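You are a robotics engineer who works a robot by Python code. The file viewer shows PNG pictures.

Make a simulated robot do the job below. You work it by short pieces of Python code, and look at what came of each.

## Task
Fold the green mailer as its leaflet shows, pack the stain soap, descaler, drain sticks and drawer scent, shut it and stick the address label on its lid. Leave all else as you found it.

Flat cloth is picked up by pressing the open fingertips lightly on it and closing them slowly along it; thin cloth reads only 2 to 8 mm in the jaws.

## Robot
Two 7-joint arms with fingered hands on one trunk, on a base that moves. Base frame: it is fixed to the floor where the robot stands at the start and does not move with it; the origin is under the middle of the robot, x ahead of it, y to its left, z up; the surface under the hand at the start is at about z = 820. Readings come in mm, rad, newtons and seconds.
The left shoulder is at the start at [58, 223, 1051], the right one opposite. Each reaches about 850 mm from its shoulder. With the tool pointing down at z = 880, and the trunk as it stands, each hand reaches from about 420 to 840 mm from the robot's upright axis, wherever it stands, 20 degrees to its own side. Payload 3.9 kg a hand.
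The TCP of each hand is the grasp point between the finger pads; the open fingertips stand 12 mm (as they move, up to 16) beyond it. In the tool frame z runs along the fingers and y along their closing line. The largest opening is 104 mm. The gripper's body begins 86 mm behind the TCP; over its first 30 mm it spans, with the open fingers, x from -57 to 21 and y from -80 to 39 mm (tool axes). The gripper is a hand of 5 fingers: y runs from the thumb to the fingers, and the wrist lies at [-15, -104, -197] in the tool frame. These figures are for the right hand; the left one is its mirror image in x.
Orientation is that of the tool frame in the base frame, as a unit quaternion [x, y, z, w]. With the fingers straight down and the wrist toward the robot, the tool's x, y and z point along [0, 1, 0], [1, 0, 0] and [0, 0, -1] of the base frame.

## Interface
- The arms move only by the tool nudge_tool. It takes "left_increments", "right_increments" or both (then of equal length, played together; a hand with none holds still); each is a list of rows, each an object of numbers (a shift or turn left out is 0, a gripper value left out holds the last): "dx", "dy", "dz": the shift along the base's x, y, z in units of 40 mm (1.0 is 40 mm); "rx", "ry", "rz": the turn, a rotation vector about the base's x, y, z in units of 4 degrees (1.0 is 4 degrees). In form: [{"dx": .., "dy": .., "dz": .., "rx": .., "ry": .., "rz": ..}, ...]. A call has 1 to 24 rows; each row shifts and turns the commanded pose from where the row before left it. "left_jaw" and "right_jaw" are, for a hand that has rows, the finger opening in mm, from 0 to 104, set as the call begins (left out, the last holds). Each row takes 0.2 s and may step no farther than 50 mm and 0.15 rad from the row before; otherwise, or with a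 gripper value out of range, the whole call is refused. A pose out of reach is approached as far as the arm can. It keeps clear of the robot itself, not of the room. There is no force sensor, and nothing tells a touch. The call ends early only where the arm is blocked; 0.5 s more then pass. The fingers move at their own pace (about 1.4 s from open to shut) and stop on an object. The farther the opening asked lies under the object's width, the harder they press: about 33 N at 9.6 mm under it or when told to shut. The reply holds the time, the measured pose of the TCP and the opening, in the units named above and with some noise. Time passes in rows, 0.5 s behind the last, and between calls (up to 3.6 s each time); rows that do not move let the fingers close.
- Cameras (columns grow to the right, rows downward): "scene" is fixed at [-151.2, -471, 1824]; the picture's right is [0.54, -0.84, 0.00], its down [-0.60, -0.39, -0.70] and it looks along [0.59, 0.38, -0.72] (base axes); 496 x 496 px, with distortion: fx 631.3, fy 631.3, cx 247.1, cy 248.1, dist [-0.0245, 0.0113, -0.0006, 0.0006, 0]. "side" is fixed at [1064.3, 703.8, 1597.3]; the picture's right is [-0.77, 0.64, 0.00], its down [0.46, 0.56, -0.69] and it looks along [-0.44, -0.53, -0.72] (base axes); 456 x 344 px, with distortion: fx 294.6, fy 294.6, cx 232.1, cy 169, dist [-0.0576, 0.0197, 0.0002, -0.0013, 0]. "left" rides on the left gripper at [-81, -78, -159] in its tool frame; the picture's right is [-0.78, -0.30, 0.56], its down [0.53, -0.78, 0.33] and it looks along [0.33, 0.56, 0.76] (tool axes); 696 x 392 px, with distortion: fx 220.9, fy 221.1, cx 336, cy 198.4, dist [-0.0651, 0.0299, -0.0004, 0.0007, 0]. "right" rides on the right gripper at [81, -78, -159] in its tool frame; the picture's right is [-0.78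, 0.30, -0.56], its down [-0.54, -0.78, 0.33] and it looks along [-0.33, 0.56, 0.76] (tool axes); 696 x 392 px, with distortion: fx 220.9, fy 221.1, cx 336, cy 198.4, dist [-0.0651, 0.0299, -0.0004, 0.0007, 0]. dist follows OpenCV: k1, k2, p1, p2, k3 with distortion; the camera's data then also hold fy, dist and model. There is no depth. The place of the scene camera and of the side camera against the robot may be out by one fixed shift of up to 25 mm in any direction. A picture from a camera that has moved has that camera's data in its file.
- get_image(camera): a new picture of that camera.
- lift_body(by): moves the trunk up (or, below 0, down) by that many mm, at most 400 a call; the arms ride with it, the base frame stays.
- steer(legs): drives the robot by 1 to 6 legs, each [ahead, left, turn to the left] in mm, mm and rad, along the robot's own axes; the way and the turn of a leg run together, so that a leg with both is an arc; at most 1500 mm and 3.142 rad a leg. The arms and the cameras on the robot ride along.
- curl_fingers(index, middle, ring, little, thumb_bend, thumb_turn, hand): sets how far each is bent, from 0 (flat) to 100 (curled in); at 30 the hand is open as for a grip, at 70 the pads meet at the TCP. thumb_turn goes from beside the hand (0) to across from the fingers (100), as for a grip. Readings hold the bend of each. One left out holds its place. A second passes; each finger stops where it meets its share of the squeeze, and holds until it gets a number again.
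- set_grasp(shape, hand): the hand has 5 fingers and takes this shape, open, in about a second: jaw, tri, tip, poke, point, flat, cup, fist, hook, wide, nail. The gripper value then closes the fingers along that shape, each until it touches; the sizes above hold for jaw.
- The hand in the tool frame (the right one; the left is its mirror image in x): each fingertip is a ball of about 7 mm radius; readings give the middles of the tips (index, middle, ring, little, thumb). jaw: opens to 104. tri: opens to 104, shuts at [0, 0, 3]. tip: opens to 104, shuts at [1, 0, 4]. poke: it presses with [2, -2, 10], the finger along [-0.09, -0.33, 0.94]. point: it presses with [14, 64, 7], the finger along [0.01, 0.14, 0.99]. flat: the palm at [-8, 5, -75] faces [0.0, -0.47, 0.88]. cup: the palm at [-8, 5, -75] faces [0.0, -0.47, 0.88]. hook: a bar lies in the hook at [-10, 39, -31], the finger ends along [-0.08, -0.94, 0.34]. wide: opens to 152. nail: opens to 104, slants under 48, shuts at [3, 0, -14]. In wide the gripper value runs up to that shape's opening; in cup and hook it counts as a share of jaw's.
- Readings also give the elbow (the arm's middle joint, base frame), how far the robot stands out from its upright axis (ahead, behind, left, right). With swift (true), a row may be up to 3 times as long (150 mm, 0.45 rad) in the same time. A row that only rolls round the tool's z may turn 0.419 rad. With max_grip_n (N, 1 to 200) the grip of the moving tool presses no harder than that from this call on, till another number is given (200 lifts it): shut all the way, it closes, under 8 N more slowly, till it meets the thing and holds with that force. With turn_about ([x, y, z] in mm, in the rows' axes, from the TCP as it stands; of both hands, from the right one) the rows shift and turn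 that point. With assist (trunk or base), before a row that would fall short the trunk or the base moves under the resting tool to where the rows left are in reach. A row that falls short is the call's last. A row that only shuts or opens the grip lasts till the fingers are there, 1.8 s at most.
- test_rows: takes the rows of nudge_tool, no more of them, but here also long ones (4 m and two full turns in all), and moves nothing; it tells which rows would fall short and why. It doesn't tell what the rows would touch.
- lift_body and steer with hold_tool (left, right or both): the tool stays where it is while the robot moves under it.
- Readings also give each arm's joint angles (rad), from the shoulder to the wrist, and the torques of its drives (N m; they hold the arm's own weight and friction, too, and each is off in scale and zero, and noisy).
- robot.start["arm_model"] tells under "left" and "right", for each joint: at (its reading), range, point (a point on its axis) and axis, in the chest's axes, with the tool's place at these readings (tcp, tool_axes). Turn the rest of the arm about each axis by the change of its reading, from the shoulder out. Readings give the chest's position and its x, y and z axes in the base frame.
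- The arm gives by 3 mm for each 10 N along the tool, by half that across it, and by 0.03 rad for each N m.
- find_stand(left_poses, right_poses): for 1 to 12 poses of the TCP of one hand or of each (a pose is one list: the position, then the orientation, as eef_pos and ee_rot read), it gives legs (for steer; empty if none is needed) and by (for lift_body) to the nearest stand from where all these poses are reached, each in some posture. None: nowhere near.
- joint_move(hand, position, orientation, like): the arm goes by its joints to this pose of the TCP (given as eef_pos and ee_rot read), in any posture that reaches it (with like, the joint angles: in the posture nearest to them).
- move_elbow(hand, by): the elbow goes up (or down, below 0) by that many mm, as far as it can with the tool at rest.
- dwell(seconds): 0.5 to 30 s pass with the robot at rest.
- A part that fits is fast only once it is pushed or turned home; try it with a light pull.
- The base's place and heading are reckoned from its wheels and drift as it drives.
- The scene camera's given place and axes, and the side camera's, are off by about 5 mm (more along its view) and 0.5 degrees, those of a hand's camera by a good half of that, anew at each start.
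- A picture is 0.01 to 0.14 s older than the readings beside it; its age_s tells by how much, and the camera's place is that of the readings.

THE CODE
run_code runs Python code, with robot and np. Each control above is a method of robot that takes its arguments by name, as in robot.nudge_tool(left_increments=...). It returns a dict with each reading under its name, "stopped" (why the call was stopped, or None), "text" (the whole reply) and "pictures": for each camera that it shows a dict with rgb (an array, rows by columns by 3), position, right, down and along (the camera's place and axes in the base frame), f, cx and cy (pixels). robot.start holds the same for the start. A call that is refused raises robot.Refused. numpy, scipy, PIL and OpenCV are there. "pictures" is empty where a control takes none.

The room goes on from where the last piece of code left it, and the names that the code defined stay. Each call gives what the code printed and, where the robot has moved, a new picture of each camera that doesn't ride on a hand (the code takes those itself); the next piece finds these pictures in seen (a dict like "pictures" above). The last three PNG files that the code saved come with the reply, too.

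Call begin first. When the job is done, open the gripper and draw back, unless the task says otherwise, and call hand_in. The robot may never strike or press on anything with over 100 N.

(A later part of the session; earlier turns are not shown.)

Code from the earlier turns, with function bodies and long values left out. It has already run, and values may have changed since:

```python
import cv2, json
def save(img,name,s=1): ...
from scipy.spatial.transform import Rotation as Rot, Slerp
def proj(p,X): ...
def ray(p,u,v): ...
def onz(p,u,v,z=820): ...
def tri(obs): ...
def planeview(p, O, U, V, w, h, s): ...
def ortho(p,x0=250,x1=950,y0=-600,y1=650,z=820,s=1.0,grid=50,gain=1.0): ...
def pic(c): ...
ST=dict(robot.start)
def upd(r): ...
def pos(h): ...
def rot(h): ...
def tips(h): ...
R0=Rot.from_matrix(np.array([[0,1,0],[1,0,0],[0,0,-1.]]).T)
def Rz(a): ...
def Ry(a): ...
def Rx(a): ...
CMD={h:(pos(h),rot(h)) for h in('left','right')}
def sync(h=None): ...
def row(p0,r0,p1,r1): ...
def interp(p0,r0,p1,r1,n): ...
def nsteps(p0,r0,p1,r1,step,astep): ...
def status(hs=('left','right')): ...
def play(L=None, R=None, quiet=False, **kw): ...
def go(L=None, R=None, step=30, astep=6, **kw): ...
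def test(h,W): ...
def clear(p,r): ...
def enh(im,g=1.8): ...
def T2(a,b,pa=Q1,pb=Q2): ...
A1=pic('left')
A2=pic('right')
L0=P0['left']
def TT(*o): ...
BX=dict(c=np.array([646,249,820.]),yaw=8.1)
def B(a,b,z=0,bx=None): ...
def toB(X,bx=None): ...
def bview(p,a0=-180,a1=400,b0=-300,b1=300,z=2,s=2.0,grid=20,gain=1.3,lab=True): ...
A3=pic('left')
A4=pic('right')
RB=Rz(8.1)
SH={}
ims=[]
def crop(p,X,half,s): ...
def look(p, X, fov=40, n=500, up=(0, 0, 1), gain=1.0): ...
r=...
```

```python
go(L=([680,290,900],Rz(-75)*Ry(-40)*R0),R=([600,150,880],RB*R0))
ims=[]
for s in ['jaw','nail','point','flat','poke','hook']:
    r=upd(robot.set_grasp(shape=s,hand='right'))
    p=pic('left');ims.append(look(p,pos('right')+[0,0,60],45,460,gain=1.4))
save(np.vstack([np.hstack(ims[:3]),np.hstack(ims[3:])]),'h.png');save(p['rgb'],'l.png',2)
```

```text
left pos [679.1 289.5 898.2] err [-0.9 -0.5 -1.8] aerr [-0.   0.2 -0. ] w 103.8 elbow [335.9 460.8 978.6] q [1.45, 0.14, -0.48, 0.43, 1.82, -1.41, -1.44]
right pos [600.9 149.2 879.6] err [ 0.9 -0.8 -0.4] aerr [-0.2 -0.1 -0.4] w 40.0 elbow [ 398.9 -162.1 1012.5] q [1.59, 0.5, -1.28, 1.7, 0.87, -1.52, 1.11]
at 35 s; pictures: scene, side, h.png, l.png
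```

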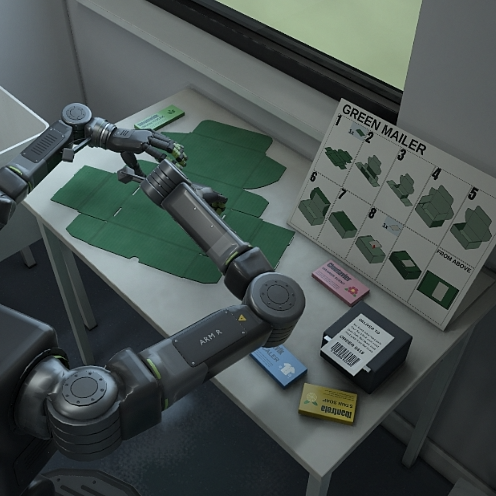

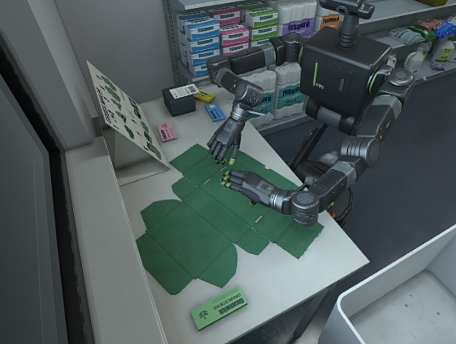

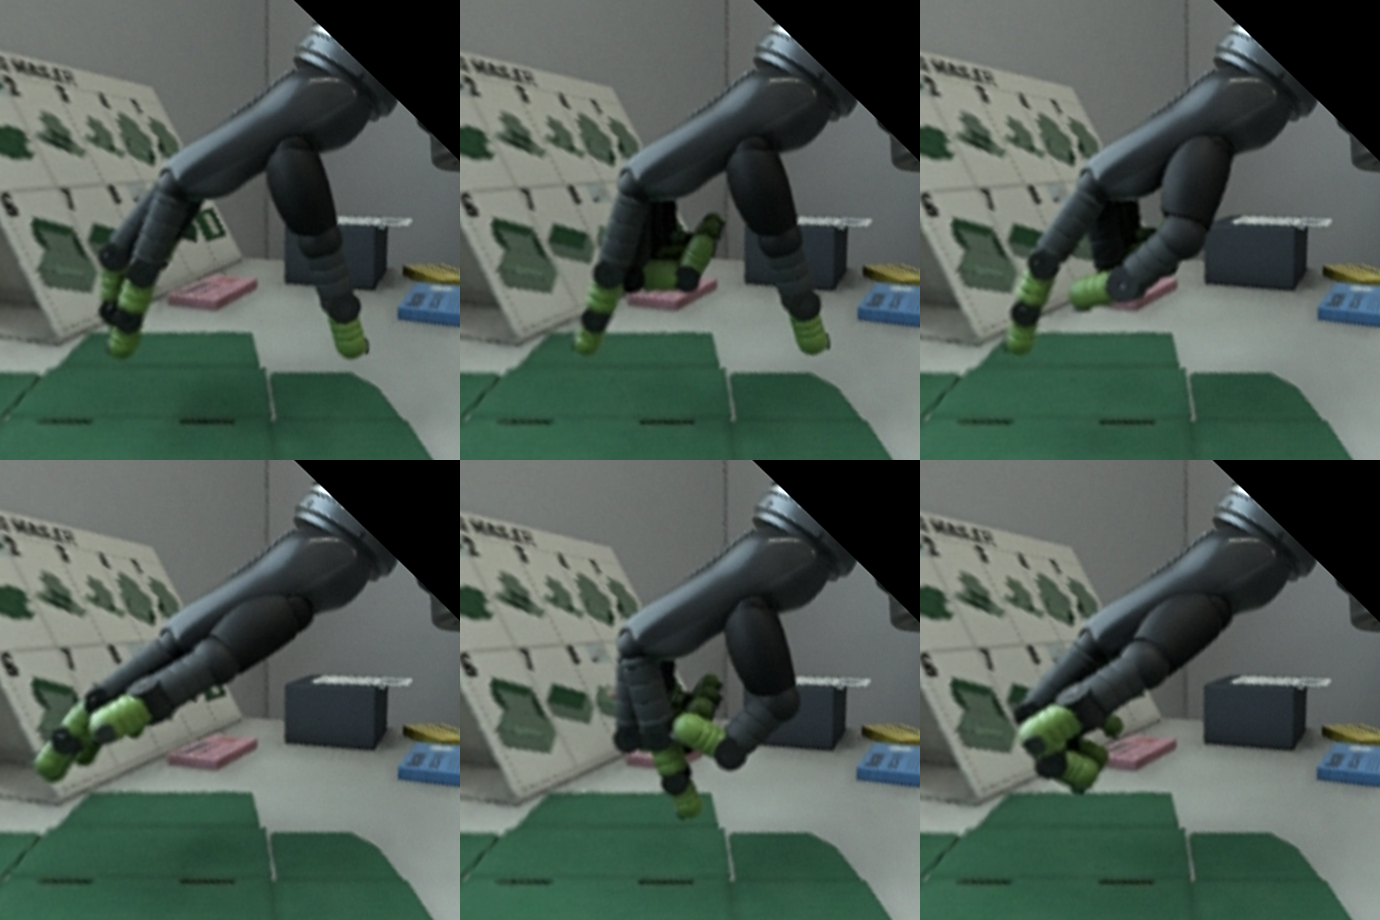

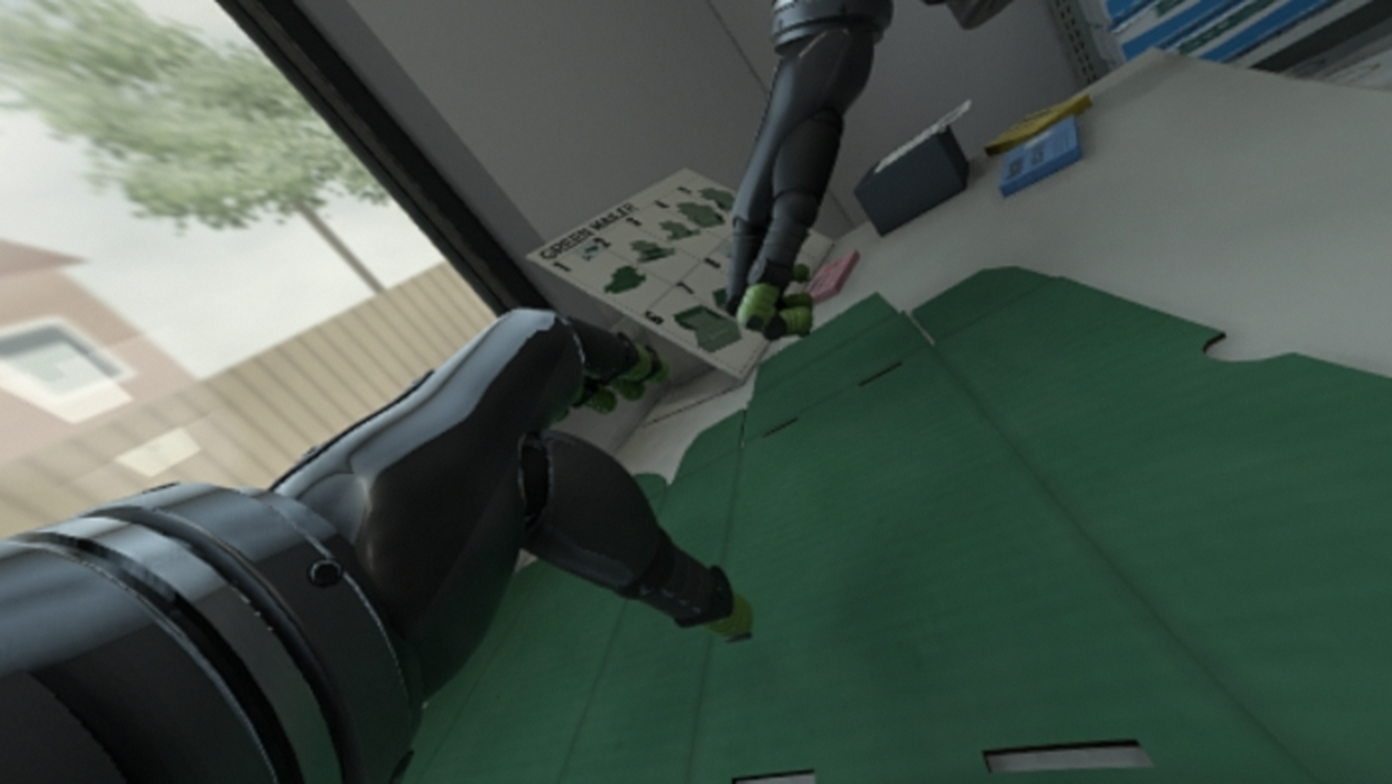

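```python
def hold(h,n=1,**kw):
    hs=[h] if isinstance(h,str) else h
    return upd(robot.nudge_tool(**{k+'_increments':[dict(dx=0)]*n for k in hs},**kw))
def jaw(h,w,n=1,**kw): return hold(h,n,**{h+'_jaw':w},**kw)
def shape(h,s): return upd(robot.set_grasp(shape=s,hand=h))
def curl(h,**kw): return upd(robot.curl_fingers(hand=h,**kw))
ims=[]
shape('right','nail')
for w in [70,46,20]:
    r=jaw('right',w);print(w,r['right_bend'],r['right_fingertips'])
    p=pic('left');ims.append(look(p,pos('right')+[0,0,30],28,460,gain=1.4))
    ims.append(look(pic('right'),pos('right')+[0,0,10],40,460,gain=1.4))
save(np.vstack([np.hstack(ims[0::2]),np.hstack(ims[1::2])]),'h.png')
shape('right','jaw')
CU={}
for b in [0,15,30,45,60,70]:
    r=curl('right',index=b,middle=b,ring=b,little=b,thumb_bend=b if b<60 else 30,thumb_turn=97 if b<60 else (50 if b==60 else 0));CU[b]=r['right_fingertips'];print(b,r['right_bend'],r['right_fingertips'])
```

```text
70 [44.0, 93.0, 95.0, 96.0, 44.0, 100.0] [[0.2, 41.4, 2.6], [-7.5, -4.3, -47.2], [-24.9, -7.8, -54.7], [-35.4, -7.7, -61.6], [0.5, -41.5, 1.8]]
46 [62.0, 93.0, 95.0, 96.0, 40.0, 100.0] [[1.3, 29.4, -14.2], [-8.6, -3.6, -47.2], [-24.9, -7.8, -54.7], [-37.3, -8.0, -62.3], [1.5, -29.9, -14.9]]
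20 [72.0, 93.0, 95.0, 96.0, 50.0, 100.0] [[2.7, 15.2, -14.0], [-8.6, -3.6, -47.2], [-24.9, -7.8, -54.7], [-36.1, -7.6, -62.0], [3.0, -17.3, -16.4]]
0 [15.0, 2.0, 0.0, 3.0, 3.0, 93.0] [[9.3, 77.0, -6.2], [-11.4, 103.0, -17.3], [-33.2, 97.6, -23.6], [-52.4, 74.1, -33.6], [6.2, -79.0, -6.9]]
15 [17.0, 15.0, 15.0, 18.0, 20.0, 93.0] [[8.0, 75.4, -5.8], [-11.1, 85.4, -2.9], [-29.8, 79.6, -9.4], [-47.7, 65.0, -24.0], [4.8, -71.5, -2.5]]
30 [33.0, 30.0, 30.0, 29.0, 30.0, 95.0] [[6.8, 53.5, 4.1], [-10.8, 59.5, 4.0], [-27.3, 60.3, -0.7], [-42.1, 58.2, -19.7], [3.9, -60.2, 2.6]]
45 [41.0, 45.0, 45.0, 46.0, 45.0, 97.0] [[5.7, 44.2, 4.7], [-11.1, 40.2, 4.2], [-28.4, 39.3, 0.5], [-41.6, 38.5, -11.1], [4.4, -40.8, 3.2]]
60 [60.0, 60.0, 60.0, 52.0, 34.0, 52.0] [[6.5, 20.3, 4.2], [-10.9, 20.0, 4.3], [-28.4, 19.4, 0.6], [-45.4, 31.4, -10.9], [68.5, -55.8, -18.3]]
70 [70.0, 70.0, 70.0, 70.0, 30.0, 7.0] [[5.5, 7.0, 3.8], [-10.6, 7.2, 3.7], [-27.3, 9.5, 0.0], [-40.7, 9.8, -12.8], [107.6, -33.3, -71.4]]
at 48 s; pictures: scene, side, h.png
```

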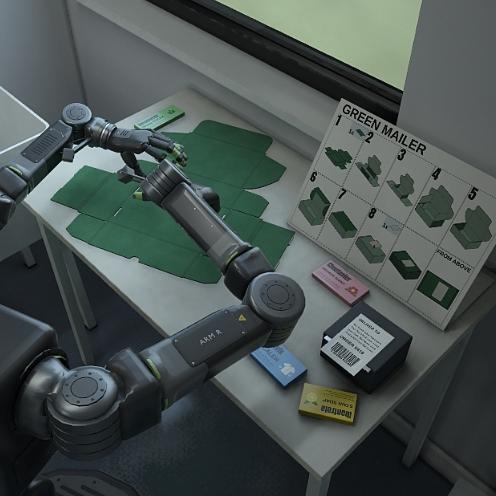

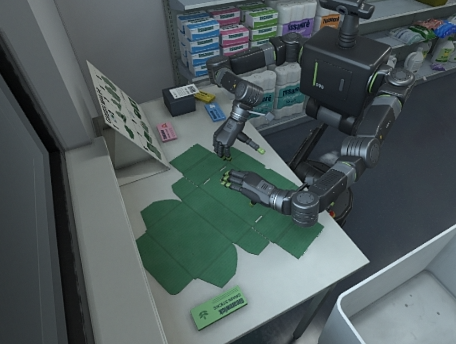

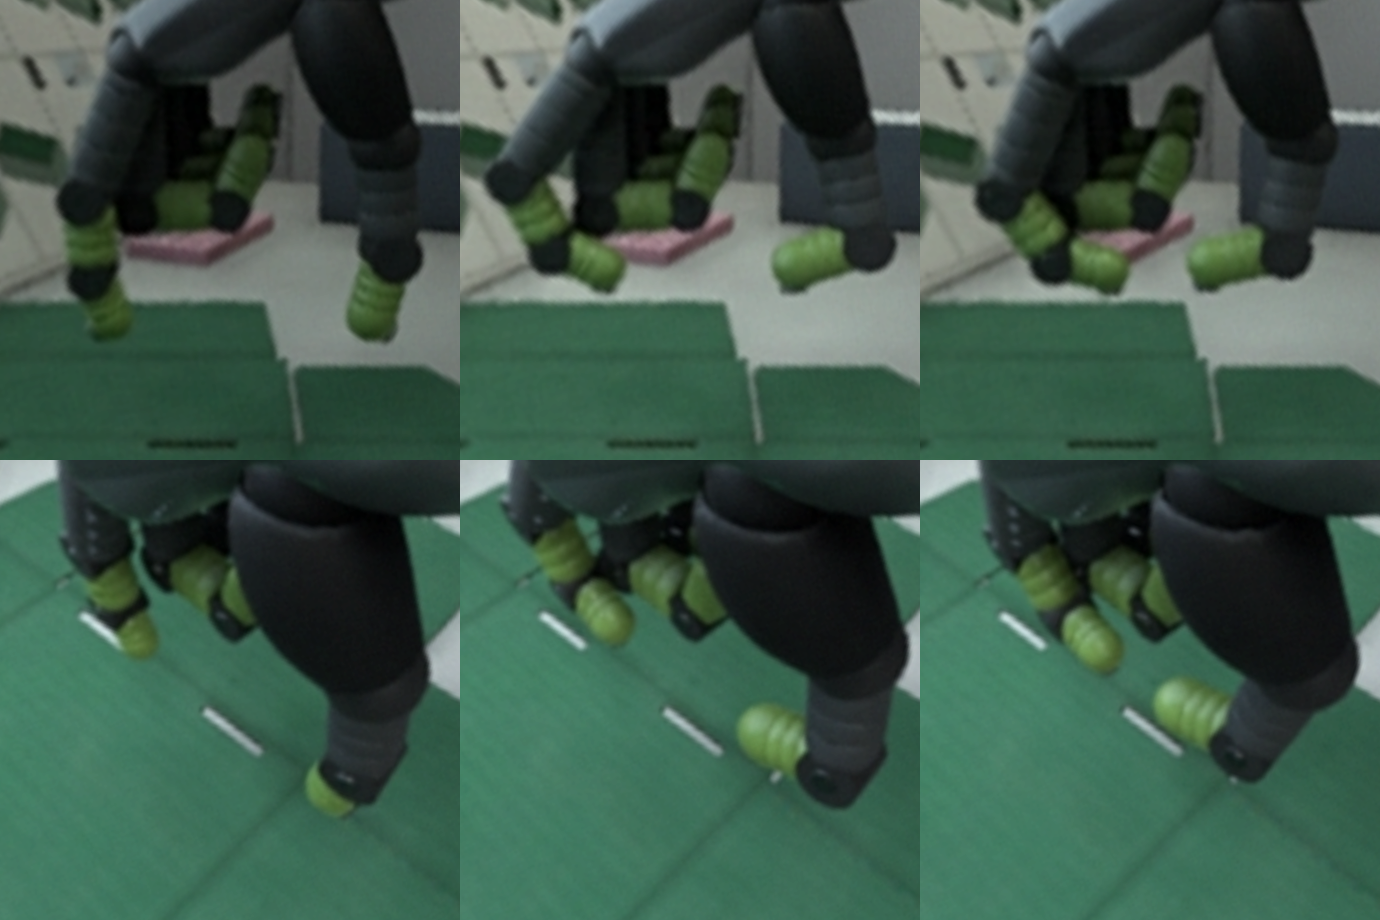

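```python
shape('right','jaw')
RL=RB*Rz(-30)*R0
go(L=(B(0,40,60),RL),R=(B(-60,-260,130),RB*Rz(20)*R0))
def probe(h,dirv,n,stepmm=1.5,thr=None):
    out=[]
    for i in range(n):
        p,r=CMD[h];a={('L' if h=='left' else 'R'):[(p+np.asarray(dirv)*stepmm,r)]}
        res=play(**a,quiet=True)
        e=(pos(h)-CMD[h][0]);out.append(e@dirv)
        print('cmd',CMD[h][0],'err',e,'tips z',tips(h)[:,2],'tq',np.array(ST[h+'_joint torques'])[:6])
        if res['stopped'] or (thr and out[0]-out[-1]>thr): break
go(L=(B(0,40,19),RL),step=15)
probe('left',np.array([0,0,-1.]),8,1.5,2.2)
```

```text
left pos [643.6 289.6 879.1] err [ 0.3  0.6 -0.9] aerr [-0.  -0.   0.1] w 103.8 elbow [320.3 508.7 971. ] q [1.45, 0.31, -0.98, 1.31, 0.96, -1.34, 0.3]
right pos [625.3 -18.1 950.9] err [-0.9 -1.7  0.9] aerr [0.3 0.2 0.1] w 101.2 elbow [ 329.5 -273.5 1039.5] q [1.63, 0.91, -1.12, 1.64, 1.32, -1.34, 0.33]
left pos [642.7 290.1 839.7] err [-0.6  1.1  0.7] aerr [-0.   0.   0.1] w 103.8 elbow [311.  516.  953.9] q [1.39, 0.33, -1.02, 1.32, 0.93, -1.26, 0.3]
cmd [643.3 289.  837.5] err [-0.   1.  -0.5] tips z [833.9 832.7 837.3 856.1 834.6] tq [17.9 -2.9  4.   1.8 -0.2  0.9]
cmd [643.3 289.  836. ] err [ 0.7  1.  -1.5] tips z [831.4 830.2 834.8 853.6 832.1] tq [18.4 -2.5  4.1  2.2 -0.2  0.9]
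cmd [643.3 289.  834.5] err [-1.9  0.6  1.2] tips z [832.7 832.6 836.1 854.8 833.2] tq [17.1 -1.2  4.   2.4 -0.3  0.7]
cmd [643.3 289.  833. ] err [-0.7  1.8  1.4] tips z [831.6 830.9 834.9 853.7 831.7] tq [15.8 -1.5  3.1  1.8 -0.3  0.6]
cmd [643.3 289.  831.5] err [-0.6  1.4  2.4] tips z [831.4 830.7 834.8 853.6 830.9] tq [14.9 -1.6  2.3  1.8 -0.2  0.5]
at 57 s; pictures: scene, side
```

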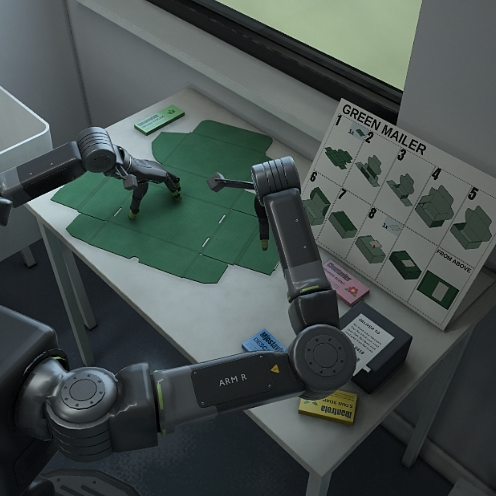

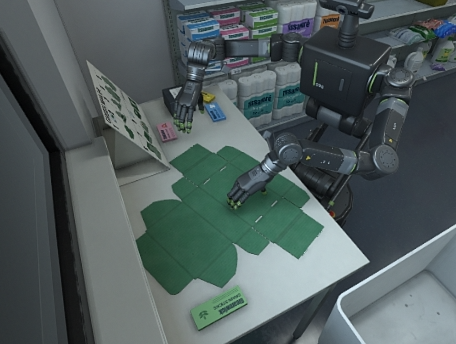

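```python
go(L=(B(0,40,10.5),RL),quiet=True)
go(L=(B(-75,40,10.5),RL),step=8)
print(np.array(ST['left_joint torques']))
go(L=(B(-75,40,80),RL),step=15)
A4=pic('right');A3=pic('left')
BX['c']=B(-75,0,0)
save(bview(A3,s=1.6),'o.png');save(bview(A4,s=1.6,gain=1.6),'o2.png')
```

```text
left pos [569.8 280.1 833.2] err [0.7 1.6 2.7] aerr [-0.3 -1.   0.3] w 100.1 elbow [284.2 547.5 930.1] q [1.29, 0.45, -1.02, 1.68, 0.86, -1.35, 0.51]
[12.3 -1.8  1.6  0.8  0.4 -0.3 -0.2]
left pos [569.8 280.4 899.4] err [ 0.7  1.9 -0.6] aerr [ 0.  -0.   0.1] w 100.1 elbow [299.5 544.1 966.5] q [1.43, 0.43, -0.98, 1.66, 0.97, -1.48, 0.5]
at 62 s; pictures: scene, side, o.png, o2.png
```

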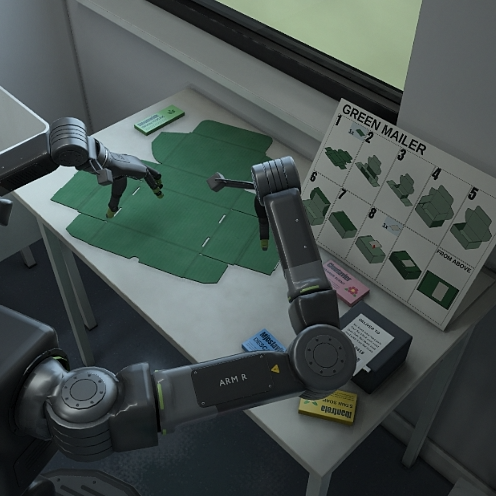

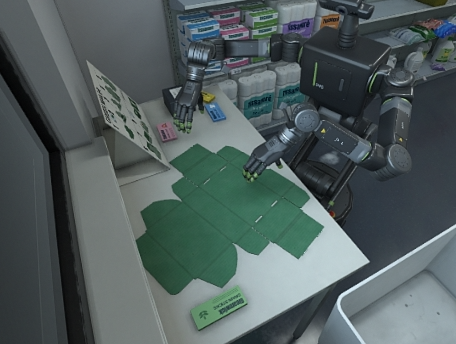

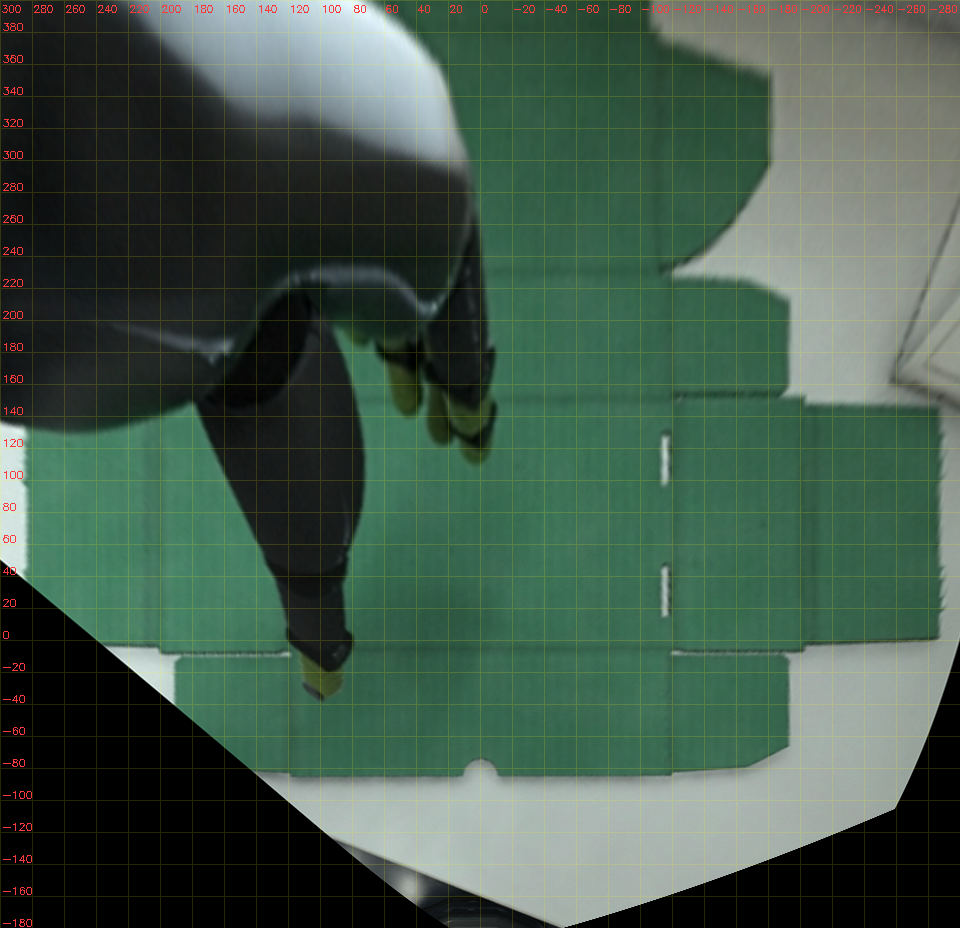

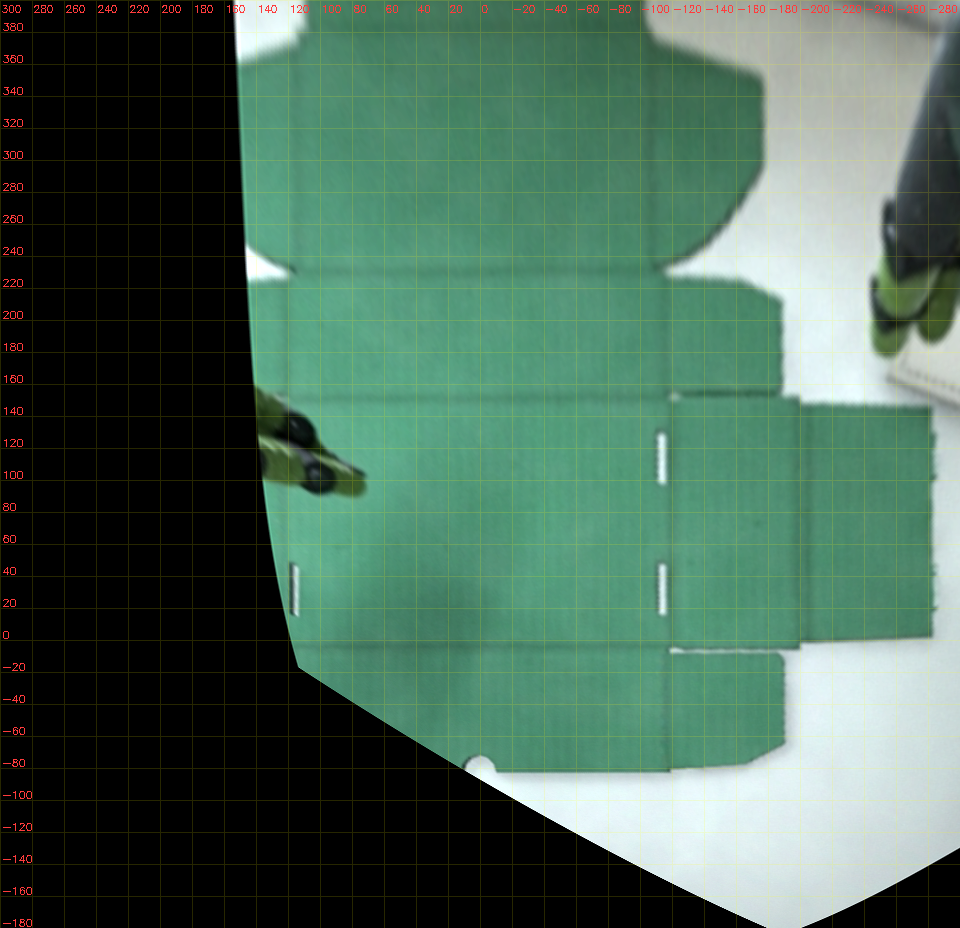

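```python
BX['c']=B(72,0,0)
AM=robot.start['arm_model']
def fk(h,q=None):
    m=AM[h];q=np.array(ST[h+'_joint angles']) if q is None else np.asarray(q)
    R=Rot.identity();t=np.zeros(3);Pn=[];Ax=[]
    for i in range(7):
        p=np.array(m['point'][i]);a=np.array(m['axis'][i]);a=a/np.linalg.norm(a)
        Pn.append(R.apply(p)+t);Ax.append(R.apply(a))
        Ri=Rot.from_rotvec(a*(q[i]-m['at'][i]));ti=p-Ri.apply(p)
        t=R.apply(ti)+t;R=R*Ri
    C=np.array(ST['chest axes']).T;c=np.array(ST['chest position'])
    return np.array(Pn)@C.T+c,np.array(Ax)@C.T,C@(R.apply(m['tcp'])+t)+c
TQ0={}
def tq(h): return np.array(ST[h+'_joint torques'])
def tare(h): TQ0[h]=tq(h)
def force(h,pt=None):
    Pn,Ax,t=fk(h);pt=pos(h) if pt is None else pt
    J=np.cross(Ax,(pt-Pn)/1000.);w=1/np.array([1,1,.6,.6,.15,.15,.15])
    return np.linalg.lstsq(J*w[:,None],-(tq(h)-TQ0[h])*w,rcond=None)[0]
def probe(h,dirv,n,stepmm=1.5,thr=4,tip=None,dotare=True):
    dirv=np.asarray(dirv,float)
    if dotare: tare(h)
    for i in range(n):
        p,r=CMD[h];a={('L' if h=='left' else 'R'):[(p+dirv*stepmm,r)]}
        res=play(**a,quiet=True)
        pt=None if tip is None else tips(h)[tip];F=force(h,pt)
        print('cmd',toB(CMD[h][0]),'err',pos(h)-CMD[h][0],'tip',toB(tips(h)[tip if tip is not None else 1]),'F',Rz(-BX['yaw']).apply(F))
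        if res['stopped'] or -(F@dirv)>thr: break
def at(pt,X,R): return (np.asarray(X,float)-R.apply(pt),R)
print(fk('left')[2],pos('left'))
RL=RB*Rz(-70)*R0
shape('right','nail');jaw('right',46)
RR=RB*Rz(10)*Ry(-3)*R0
th=np.array(ST['right_fingertips'][4]);print(th)
go(L=(B(10,40,50),RL),R=at(th,B(-172,-60,60),RR))
go(L=(B(10,40,19),RL),R=at(th,B(-172,-60,17),RR),step=15)
probe('left',[0,0,-1],6,1.5,5)
probe('right',[0,0,-1],9,1.2,3.5,tip=4)
save(np.hstack([look(pic('left'),tips('right')[4],25,600,gain=1.4),look(pic('right'),tips('right')[4],30,600,gain=1.4)]),'h.png')
```

```text
[567.7 281.  903. ] [569.8 280.4 899.4]
[  1.2 -31.8 -15.1]
left pos [650.9 290.7 867.8] err [ 0.6  0.7 -2.2] aerr [0.3 0.1 0. ] w 100.1 elbow [333.8 485.4 988.6] q [1.51, 0.22, -0.91, 0.9, 1.4, -1.37, -0.68]
right pos [517.2 174.4 865.4] err [ 1.7  0.1 -1.2] aerr [ 0.4  0.  -0. ] w 46.7 elbow [ 389.9 -173.7  997.6] q [1.54, 0.55, -1.31, 2.02, 0.82, -1.54, 1.2]
left pos [651.1 291.6 837.2] err [ 0.8  1.6 -1.8] aerr [0.3 0.1 0.1] w 100.1 elbow [329.2 479.8 970.3] q [1.46, 0.22, -0.92, 0.9, 1.38, -1.33, -0.71]
right pos [514.5 173.1 822.9] err [-1.  -1.2 -0.7] aerr [ 0.3  0.  -0. ] w 46.7 elbow [ 385.8 -176.5  971.9] q [1.45, 0.56, -1.36, 2.02, 0.72, -1.48, 1.22]
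cmd [10.  40.  17.5] err [0.1 1.  0.7] tip [ 40.8 -10.3  15.5] F [-0.3  0.2  0.4]
cmd [10. 40. 16.] err [-0.7  0.3 -1.7] tip [ 39.8 -11.   11.6] F [-0.3 -0.5 -0.3]
cmd [10.  40.  14.5] err [0.1 1.  0.4] tip [ 40.8 -10.4  12.4] F [ 0.1 -0.2  1.5]
cmd [10. 40. 13.] err [0.1 0.5 2.4] tip [ 41.2 -10.8  11.2] F [-0.7  0.3  4. ]
cmd [10.  40.  11.5] err [-0.4  0.2  2.8] tip [ 39.3 -10.6  11.1] F [-1.2  0.6  6.2]
cmd [-139.7  -55.5    2.4] err [-0.1 -1.6 -1.5] tip [-172.3  -61.7   14.4] F [ 0.9 -0.2 -0.2]
cmd [-139.7  -55.5    1.2] err [-0.6 -0.1 -1.3] tip [-172.6  -60.1   13.3] F [ 0.9  0.7 -0.4]
cmd [-139.7  -55.5   -0. ] err [-0.7 -0.1  0. ] tip [-172.7  -60.1   13.4] F [ 0.6  0.3 -0.3]
cmd [-139.7  -55.5   -1.2] err [-1.7 -0.8  0.1] tip [-173.8  -60.6   12.3] F [-0.4 -0.5  0.6]
cmd [-139.7  -55.5   -2.4] err [0.3 0.5 1. ] tip [-171.6  -59.6   12. ] F [-0.4 -0.8  0.8]
cmd [-139.7  -55.5   -3.6] err [-0.7 -0.6  0.9] tip [-172.8  -60.6   10.7] F [-0.1 -0.1  0.9]
cmd [-139.7  -55.5   -4.8] err [-1.3 -0.5  1.9] tip [-173.3  -60.4   10.5] F [-0.3 -0.4  0.9]
cmd [-139.7  -55.5   -6. ] err [-0.3 -1.4  1.4] tip [-172.5  -61.4    8.8] F [-0.2 -0.3  2.5]
cmd [-139.7  -55.5   -7.2] err [-0.3 -1.3  2.6] tip [-172.5  -61.4    8.8] F [ 1.  -0.1  2.6]
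at 77 s; pictures: scene, side, h.png
```

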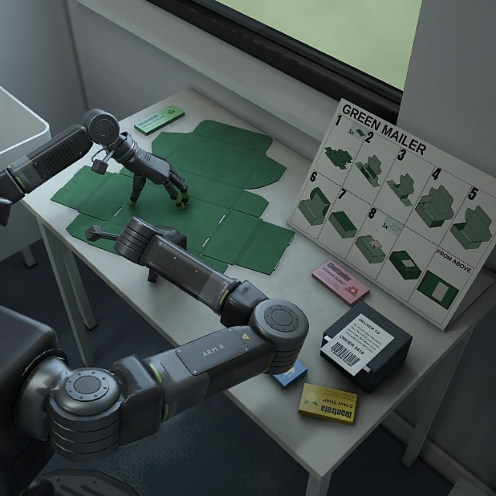

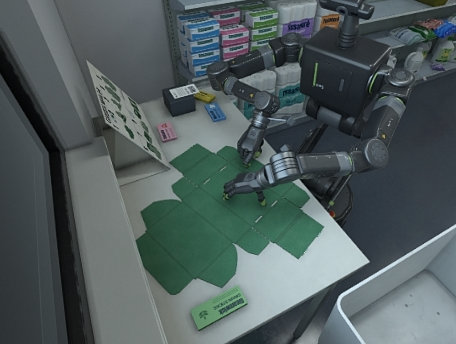

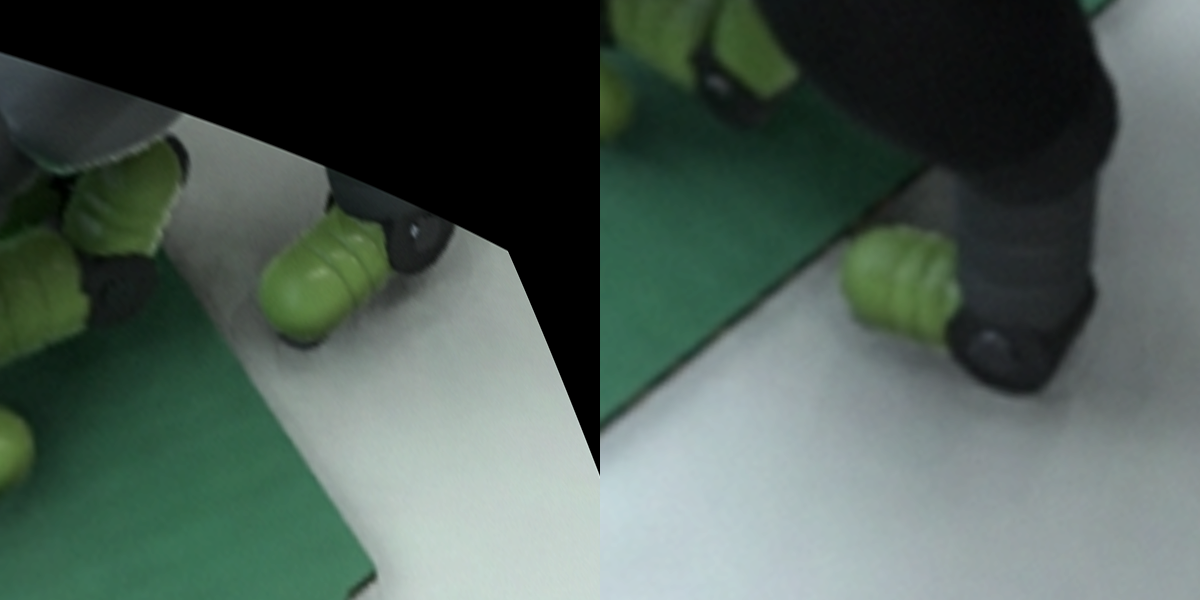

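```python
print(toB(tips('right')))
e1=RB.apply([1,0,0]);e2=RB.apply([0,1,0]);ez=np.array([0,0,1.])
X=CMD['right'][0]+CMD['right'][1].apply(th)
RR=RB*Rz(10)*Ry(-6)*R0
go(R=at(th,X+e1*6,RR),step=3)
probe('right',e1,6,2.5,6,tip=4,dotare=False)
save(np.hstack([look(pic('left'),tips('right')[4],25,600,gain=1.4),look(pic('right'),tips('right')[4],30,600,gain=1.4)]),'h.png')
```

```text
[[-112.   -50.7   11.8]
 [-144.9  -67.    42. ]
 [-146.2  -82.6   50.8]
 [-144.7  -93.9   56.5]
 [-172.5  -61.4    8.8]]
right pos [521.6 175.2 815.2] err [-0.4 -0.2  0.7] aerr [-0.1  0.2  0.1] w 45.4 elbow [ 380.7 -178.9  970.4] q [1.44, 0.56, -1.39, 2.02, 0.65, -1.44, 1.24]
cmd [-130.6  -55.4   -5.5] err [-2.4  0.4  1.1] tip [-165.8  -59.3    7.4] F [-1.2 -0.7  3.1]
cmd [-128.1  -55.4   -5.5] err [-2.2  0.   2.8] tip [-162.4  -59.7    8.6] F [-3.2 -0.5  4.1]
cmd [-125.6  -55.4   -5.5] err [-3.3  0.1  2.3] tip [-162.   -59.1    7.2] F [-4.5 -0.5  5.6]
cmd [-123.1  -55.4   -5.5] err [-2.6  0.7  1.6] tip [-157.3  -60.2    6.6] F [-5.1 -1.   5.4]
cmd [-120.6  -55.4   -5.5] err [-1.1 -0.1  2.6] tip [-153.   -59.7    9. ] F [-4.  -0.4  1.8]
cmd [-118.1  -55.4   -5.5] err [-2.3  0.1  0.9] tip [-152.4  -59.9    5.8] F [-6.4 -2.2  5.4]
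at 82 s; pictures: scene, side, h.png
```

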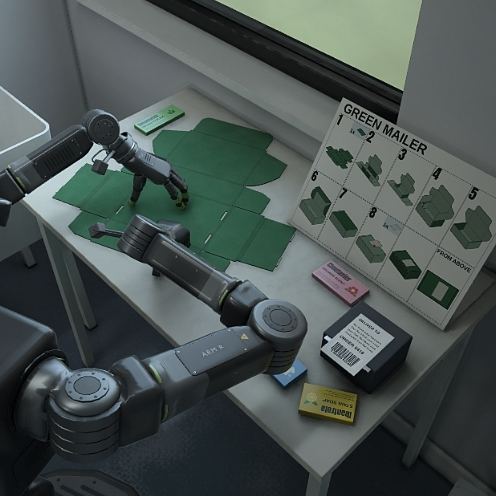

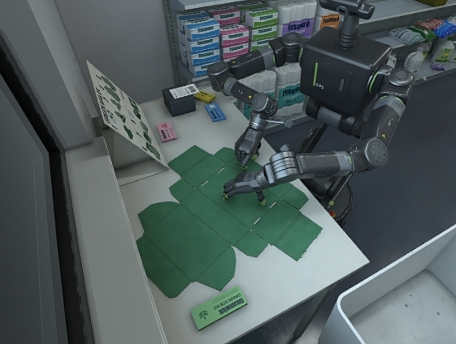

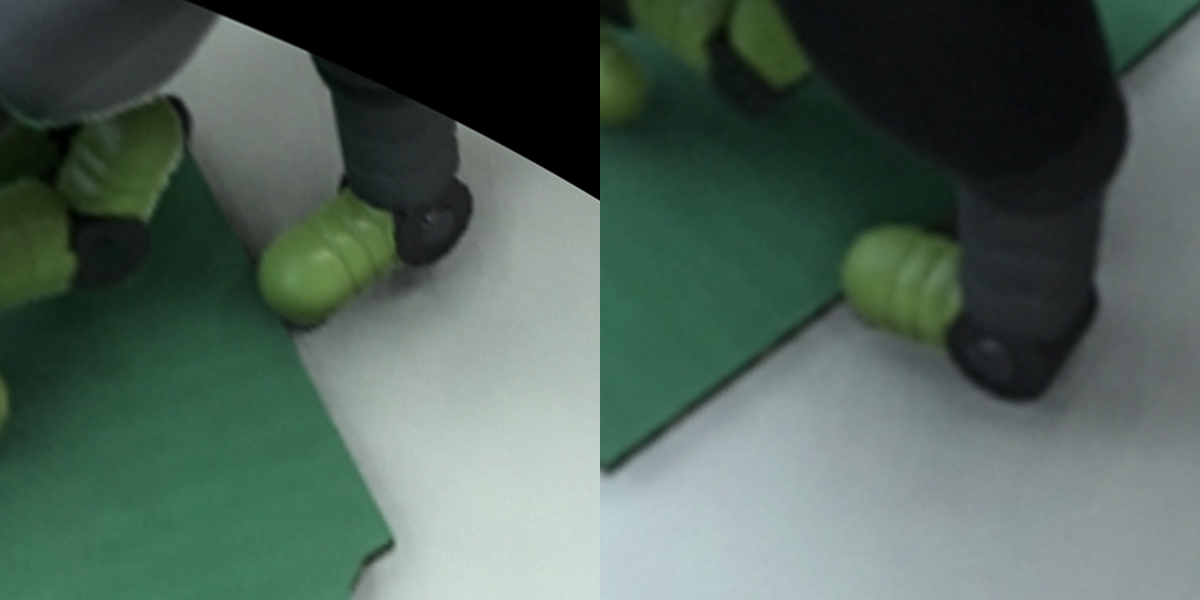

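```python
X=CMD['right'][0]+CMD['right'][1].apply(th)
go(R=at(th,X+ez*14+e1*0.5,RR),step=2)
print(toB(tips('right')[4]),Rz(-8.1).apply(force('right',tips('right')[4])))
A3=pic('left');A4=pic('right')
save(np.hstack([look(A3,tips('right')[4],25,600,gain=1.4),look(A4,tips('right')[4],30,600,gain=1.4)]),'h.png')
save(bview(A3,s=1.6,z=3),'o.png')
```

```text
right pos [534.5 177.5 826.7] err [-2.9 -0.1 -1.8] aerr [-0.   0.2  0.2] w 45.2 elbow [ 384.7 -176.3  973.1] q [1.46, 0.55, -1.36, 1.98, 0.68, -1.44, 1.2]
[-151.7  -59.5   18.6] [-3.2  0.4 -2.3]
at 84 s; pictures: scene, side, h.png, o.png
```

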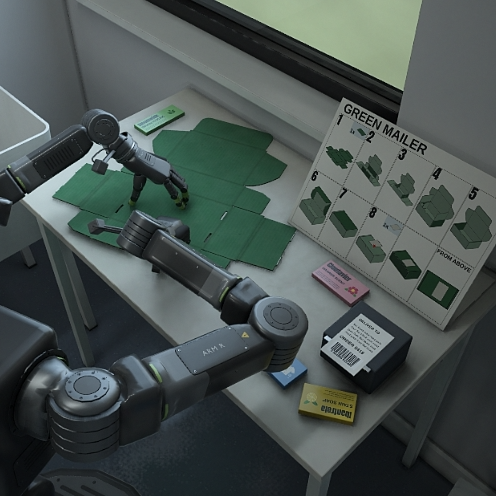

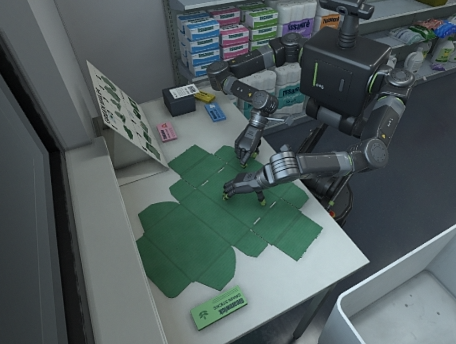

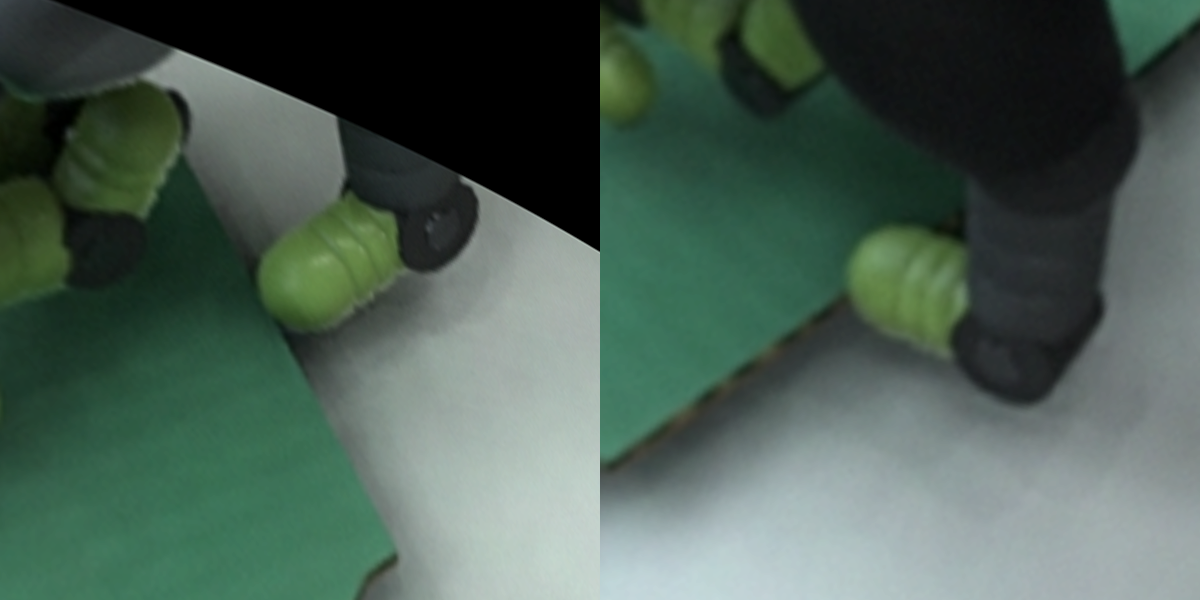

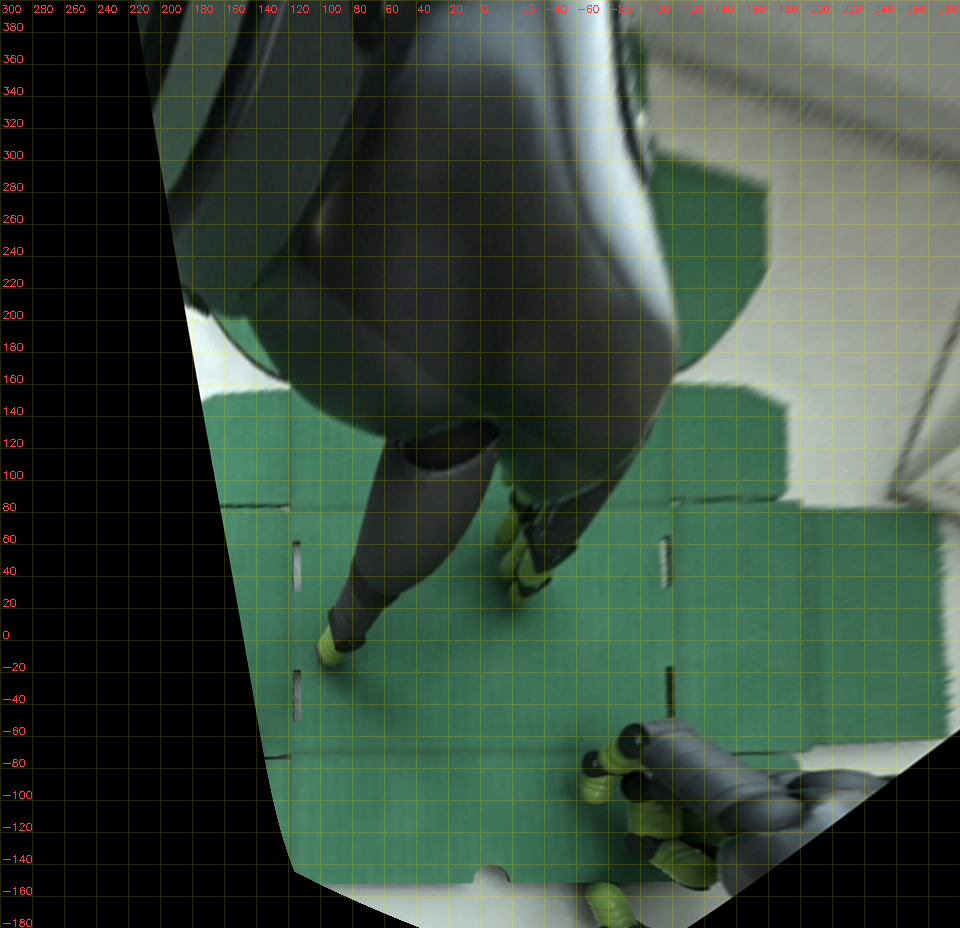

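```python
go(L=(B(10,40,8.5),RL),quiet=True)
notch=th+np.array([0,4,7.])
X=toB(CMD['right'][0]+CMD['right'][1].apply(notch));print(X)
ha=-71;rad=np.hypot(X[0]-ha,X[2]-2);a0=np.degrees(np.arctan2(X[2]-2,ha-X[0]));print(rad,a0)
def arcF(t,r,b,ha=ha): return B(ha-r*np.cos(np.radians(t)),b,2+r*np.sin(np.radians(t)))
for t0,t1 in[(a0,25),(25,45),(45,62)]:
    T=[at(notch,arcF(t,rad+0.8,X[1]),RB*Ry((t-a0)*0.35)*Rz(10)*Ry(-6)*R0) for t in np.linspace(t0,t1,7)[1:]]
    play(R=T);print(t1,toB(tips('right')[4]),Rz(-8.1).apply(force('right',tips('right')[4])))
A3=pic('left');A4=pic('right')
save(A3['rgb'],'l.png',2);save(A4['rgb'],'r.png',2)
```

```text
[-145.9  -59.2   13.7]
75.76382378967162 8.850256357567208
right pos [540.9 177.  847. ] err [-1.3 -1.2  0.6] aerr [ 0.1 -0.  -0.1] w 45.1 elbow [ 395.2 -166.5  994. ] q [1.52, 0.53, -1.33, 1.89, 0.85, -1.45, 1.14]
25 [-143.   -60.8   41.6] [ 0.8  0.2 -0.7]
right pos [555.8 179.8 865.8] err [-0.3 -0.4  0.9] aerr [0.3 0.3 0.1] w 45.1 elbow [ 401.4 -150.7 1006.3] q [1.57, 0.48, -1.28, 1.73, 1.02, -1.49, 1.02]
45 [-125.8  -60.2   63.9] [ 0.9 -0.4 -1.6]
right pos [569.9 182.  876.7] err [-2.9 -0.6  1. ] aerr [0.2 0.2 0.1] w 45.1 elbow [ 408.  -130.6 1016.4] q [1.61, 0.42, -1.25, 1.56, 1.13, -1.52, 0.91]
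62 [-109.5  -60.    77.4] [ 0.9 -0.7 -1.8]
at 89 s; pictures: scene, side, l.png, r.png
```

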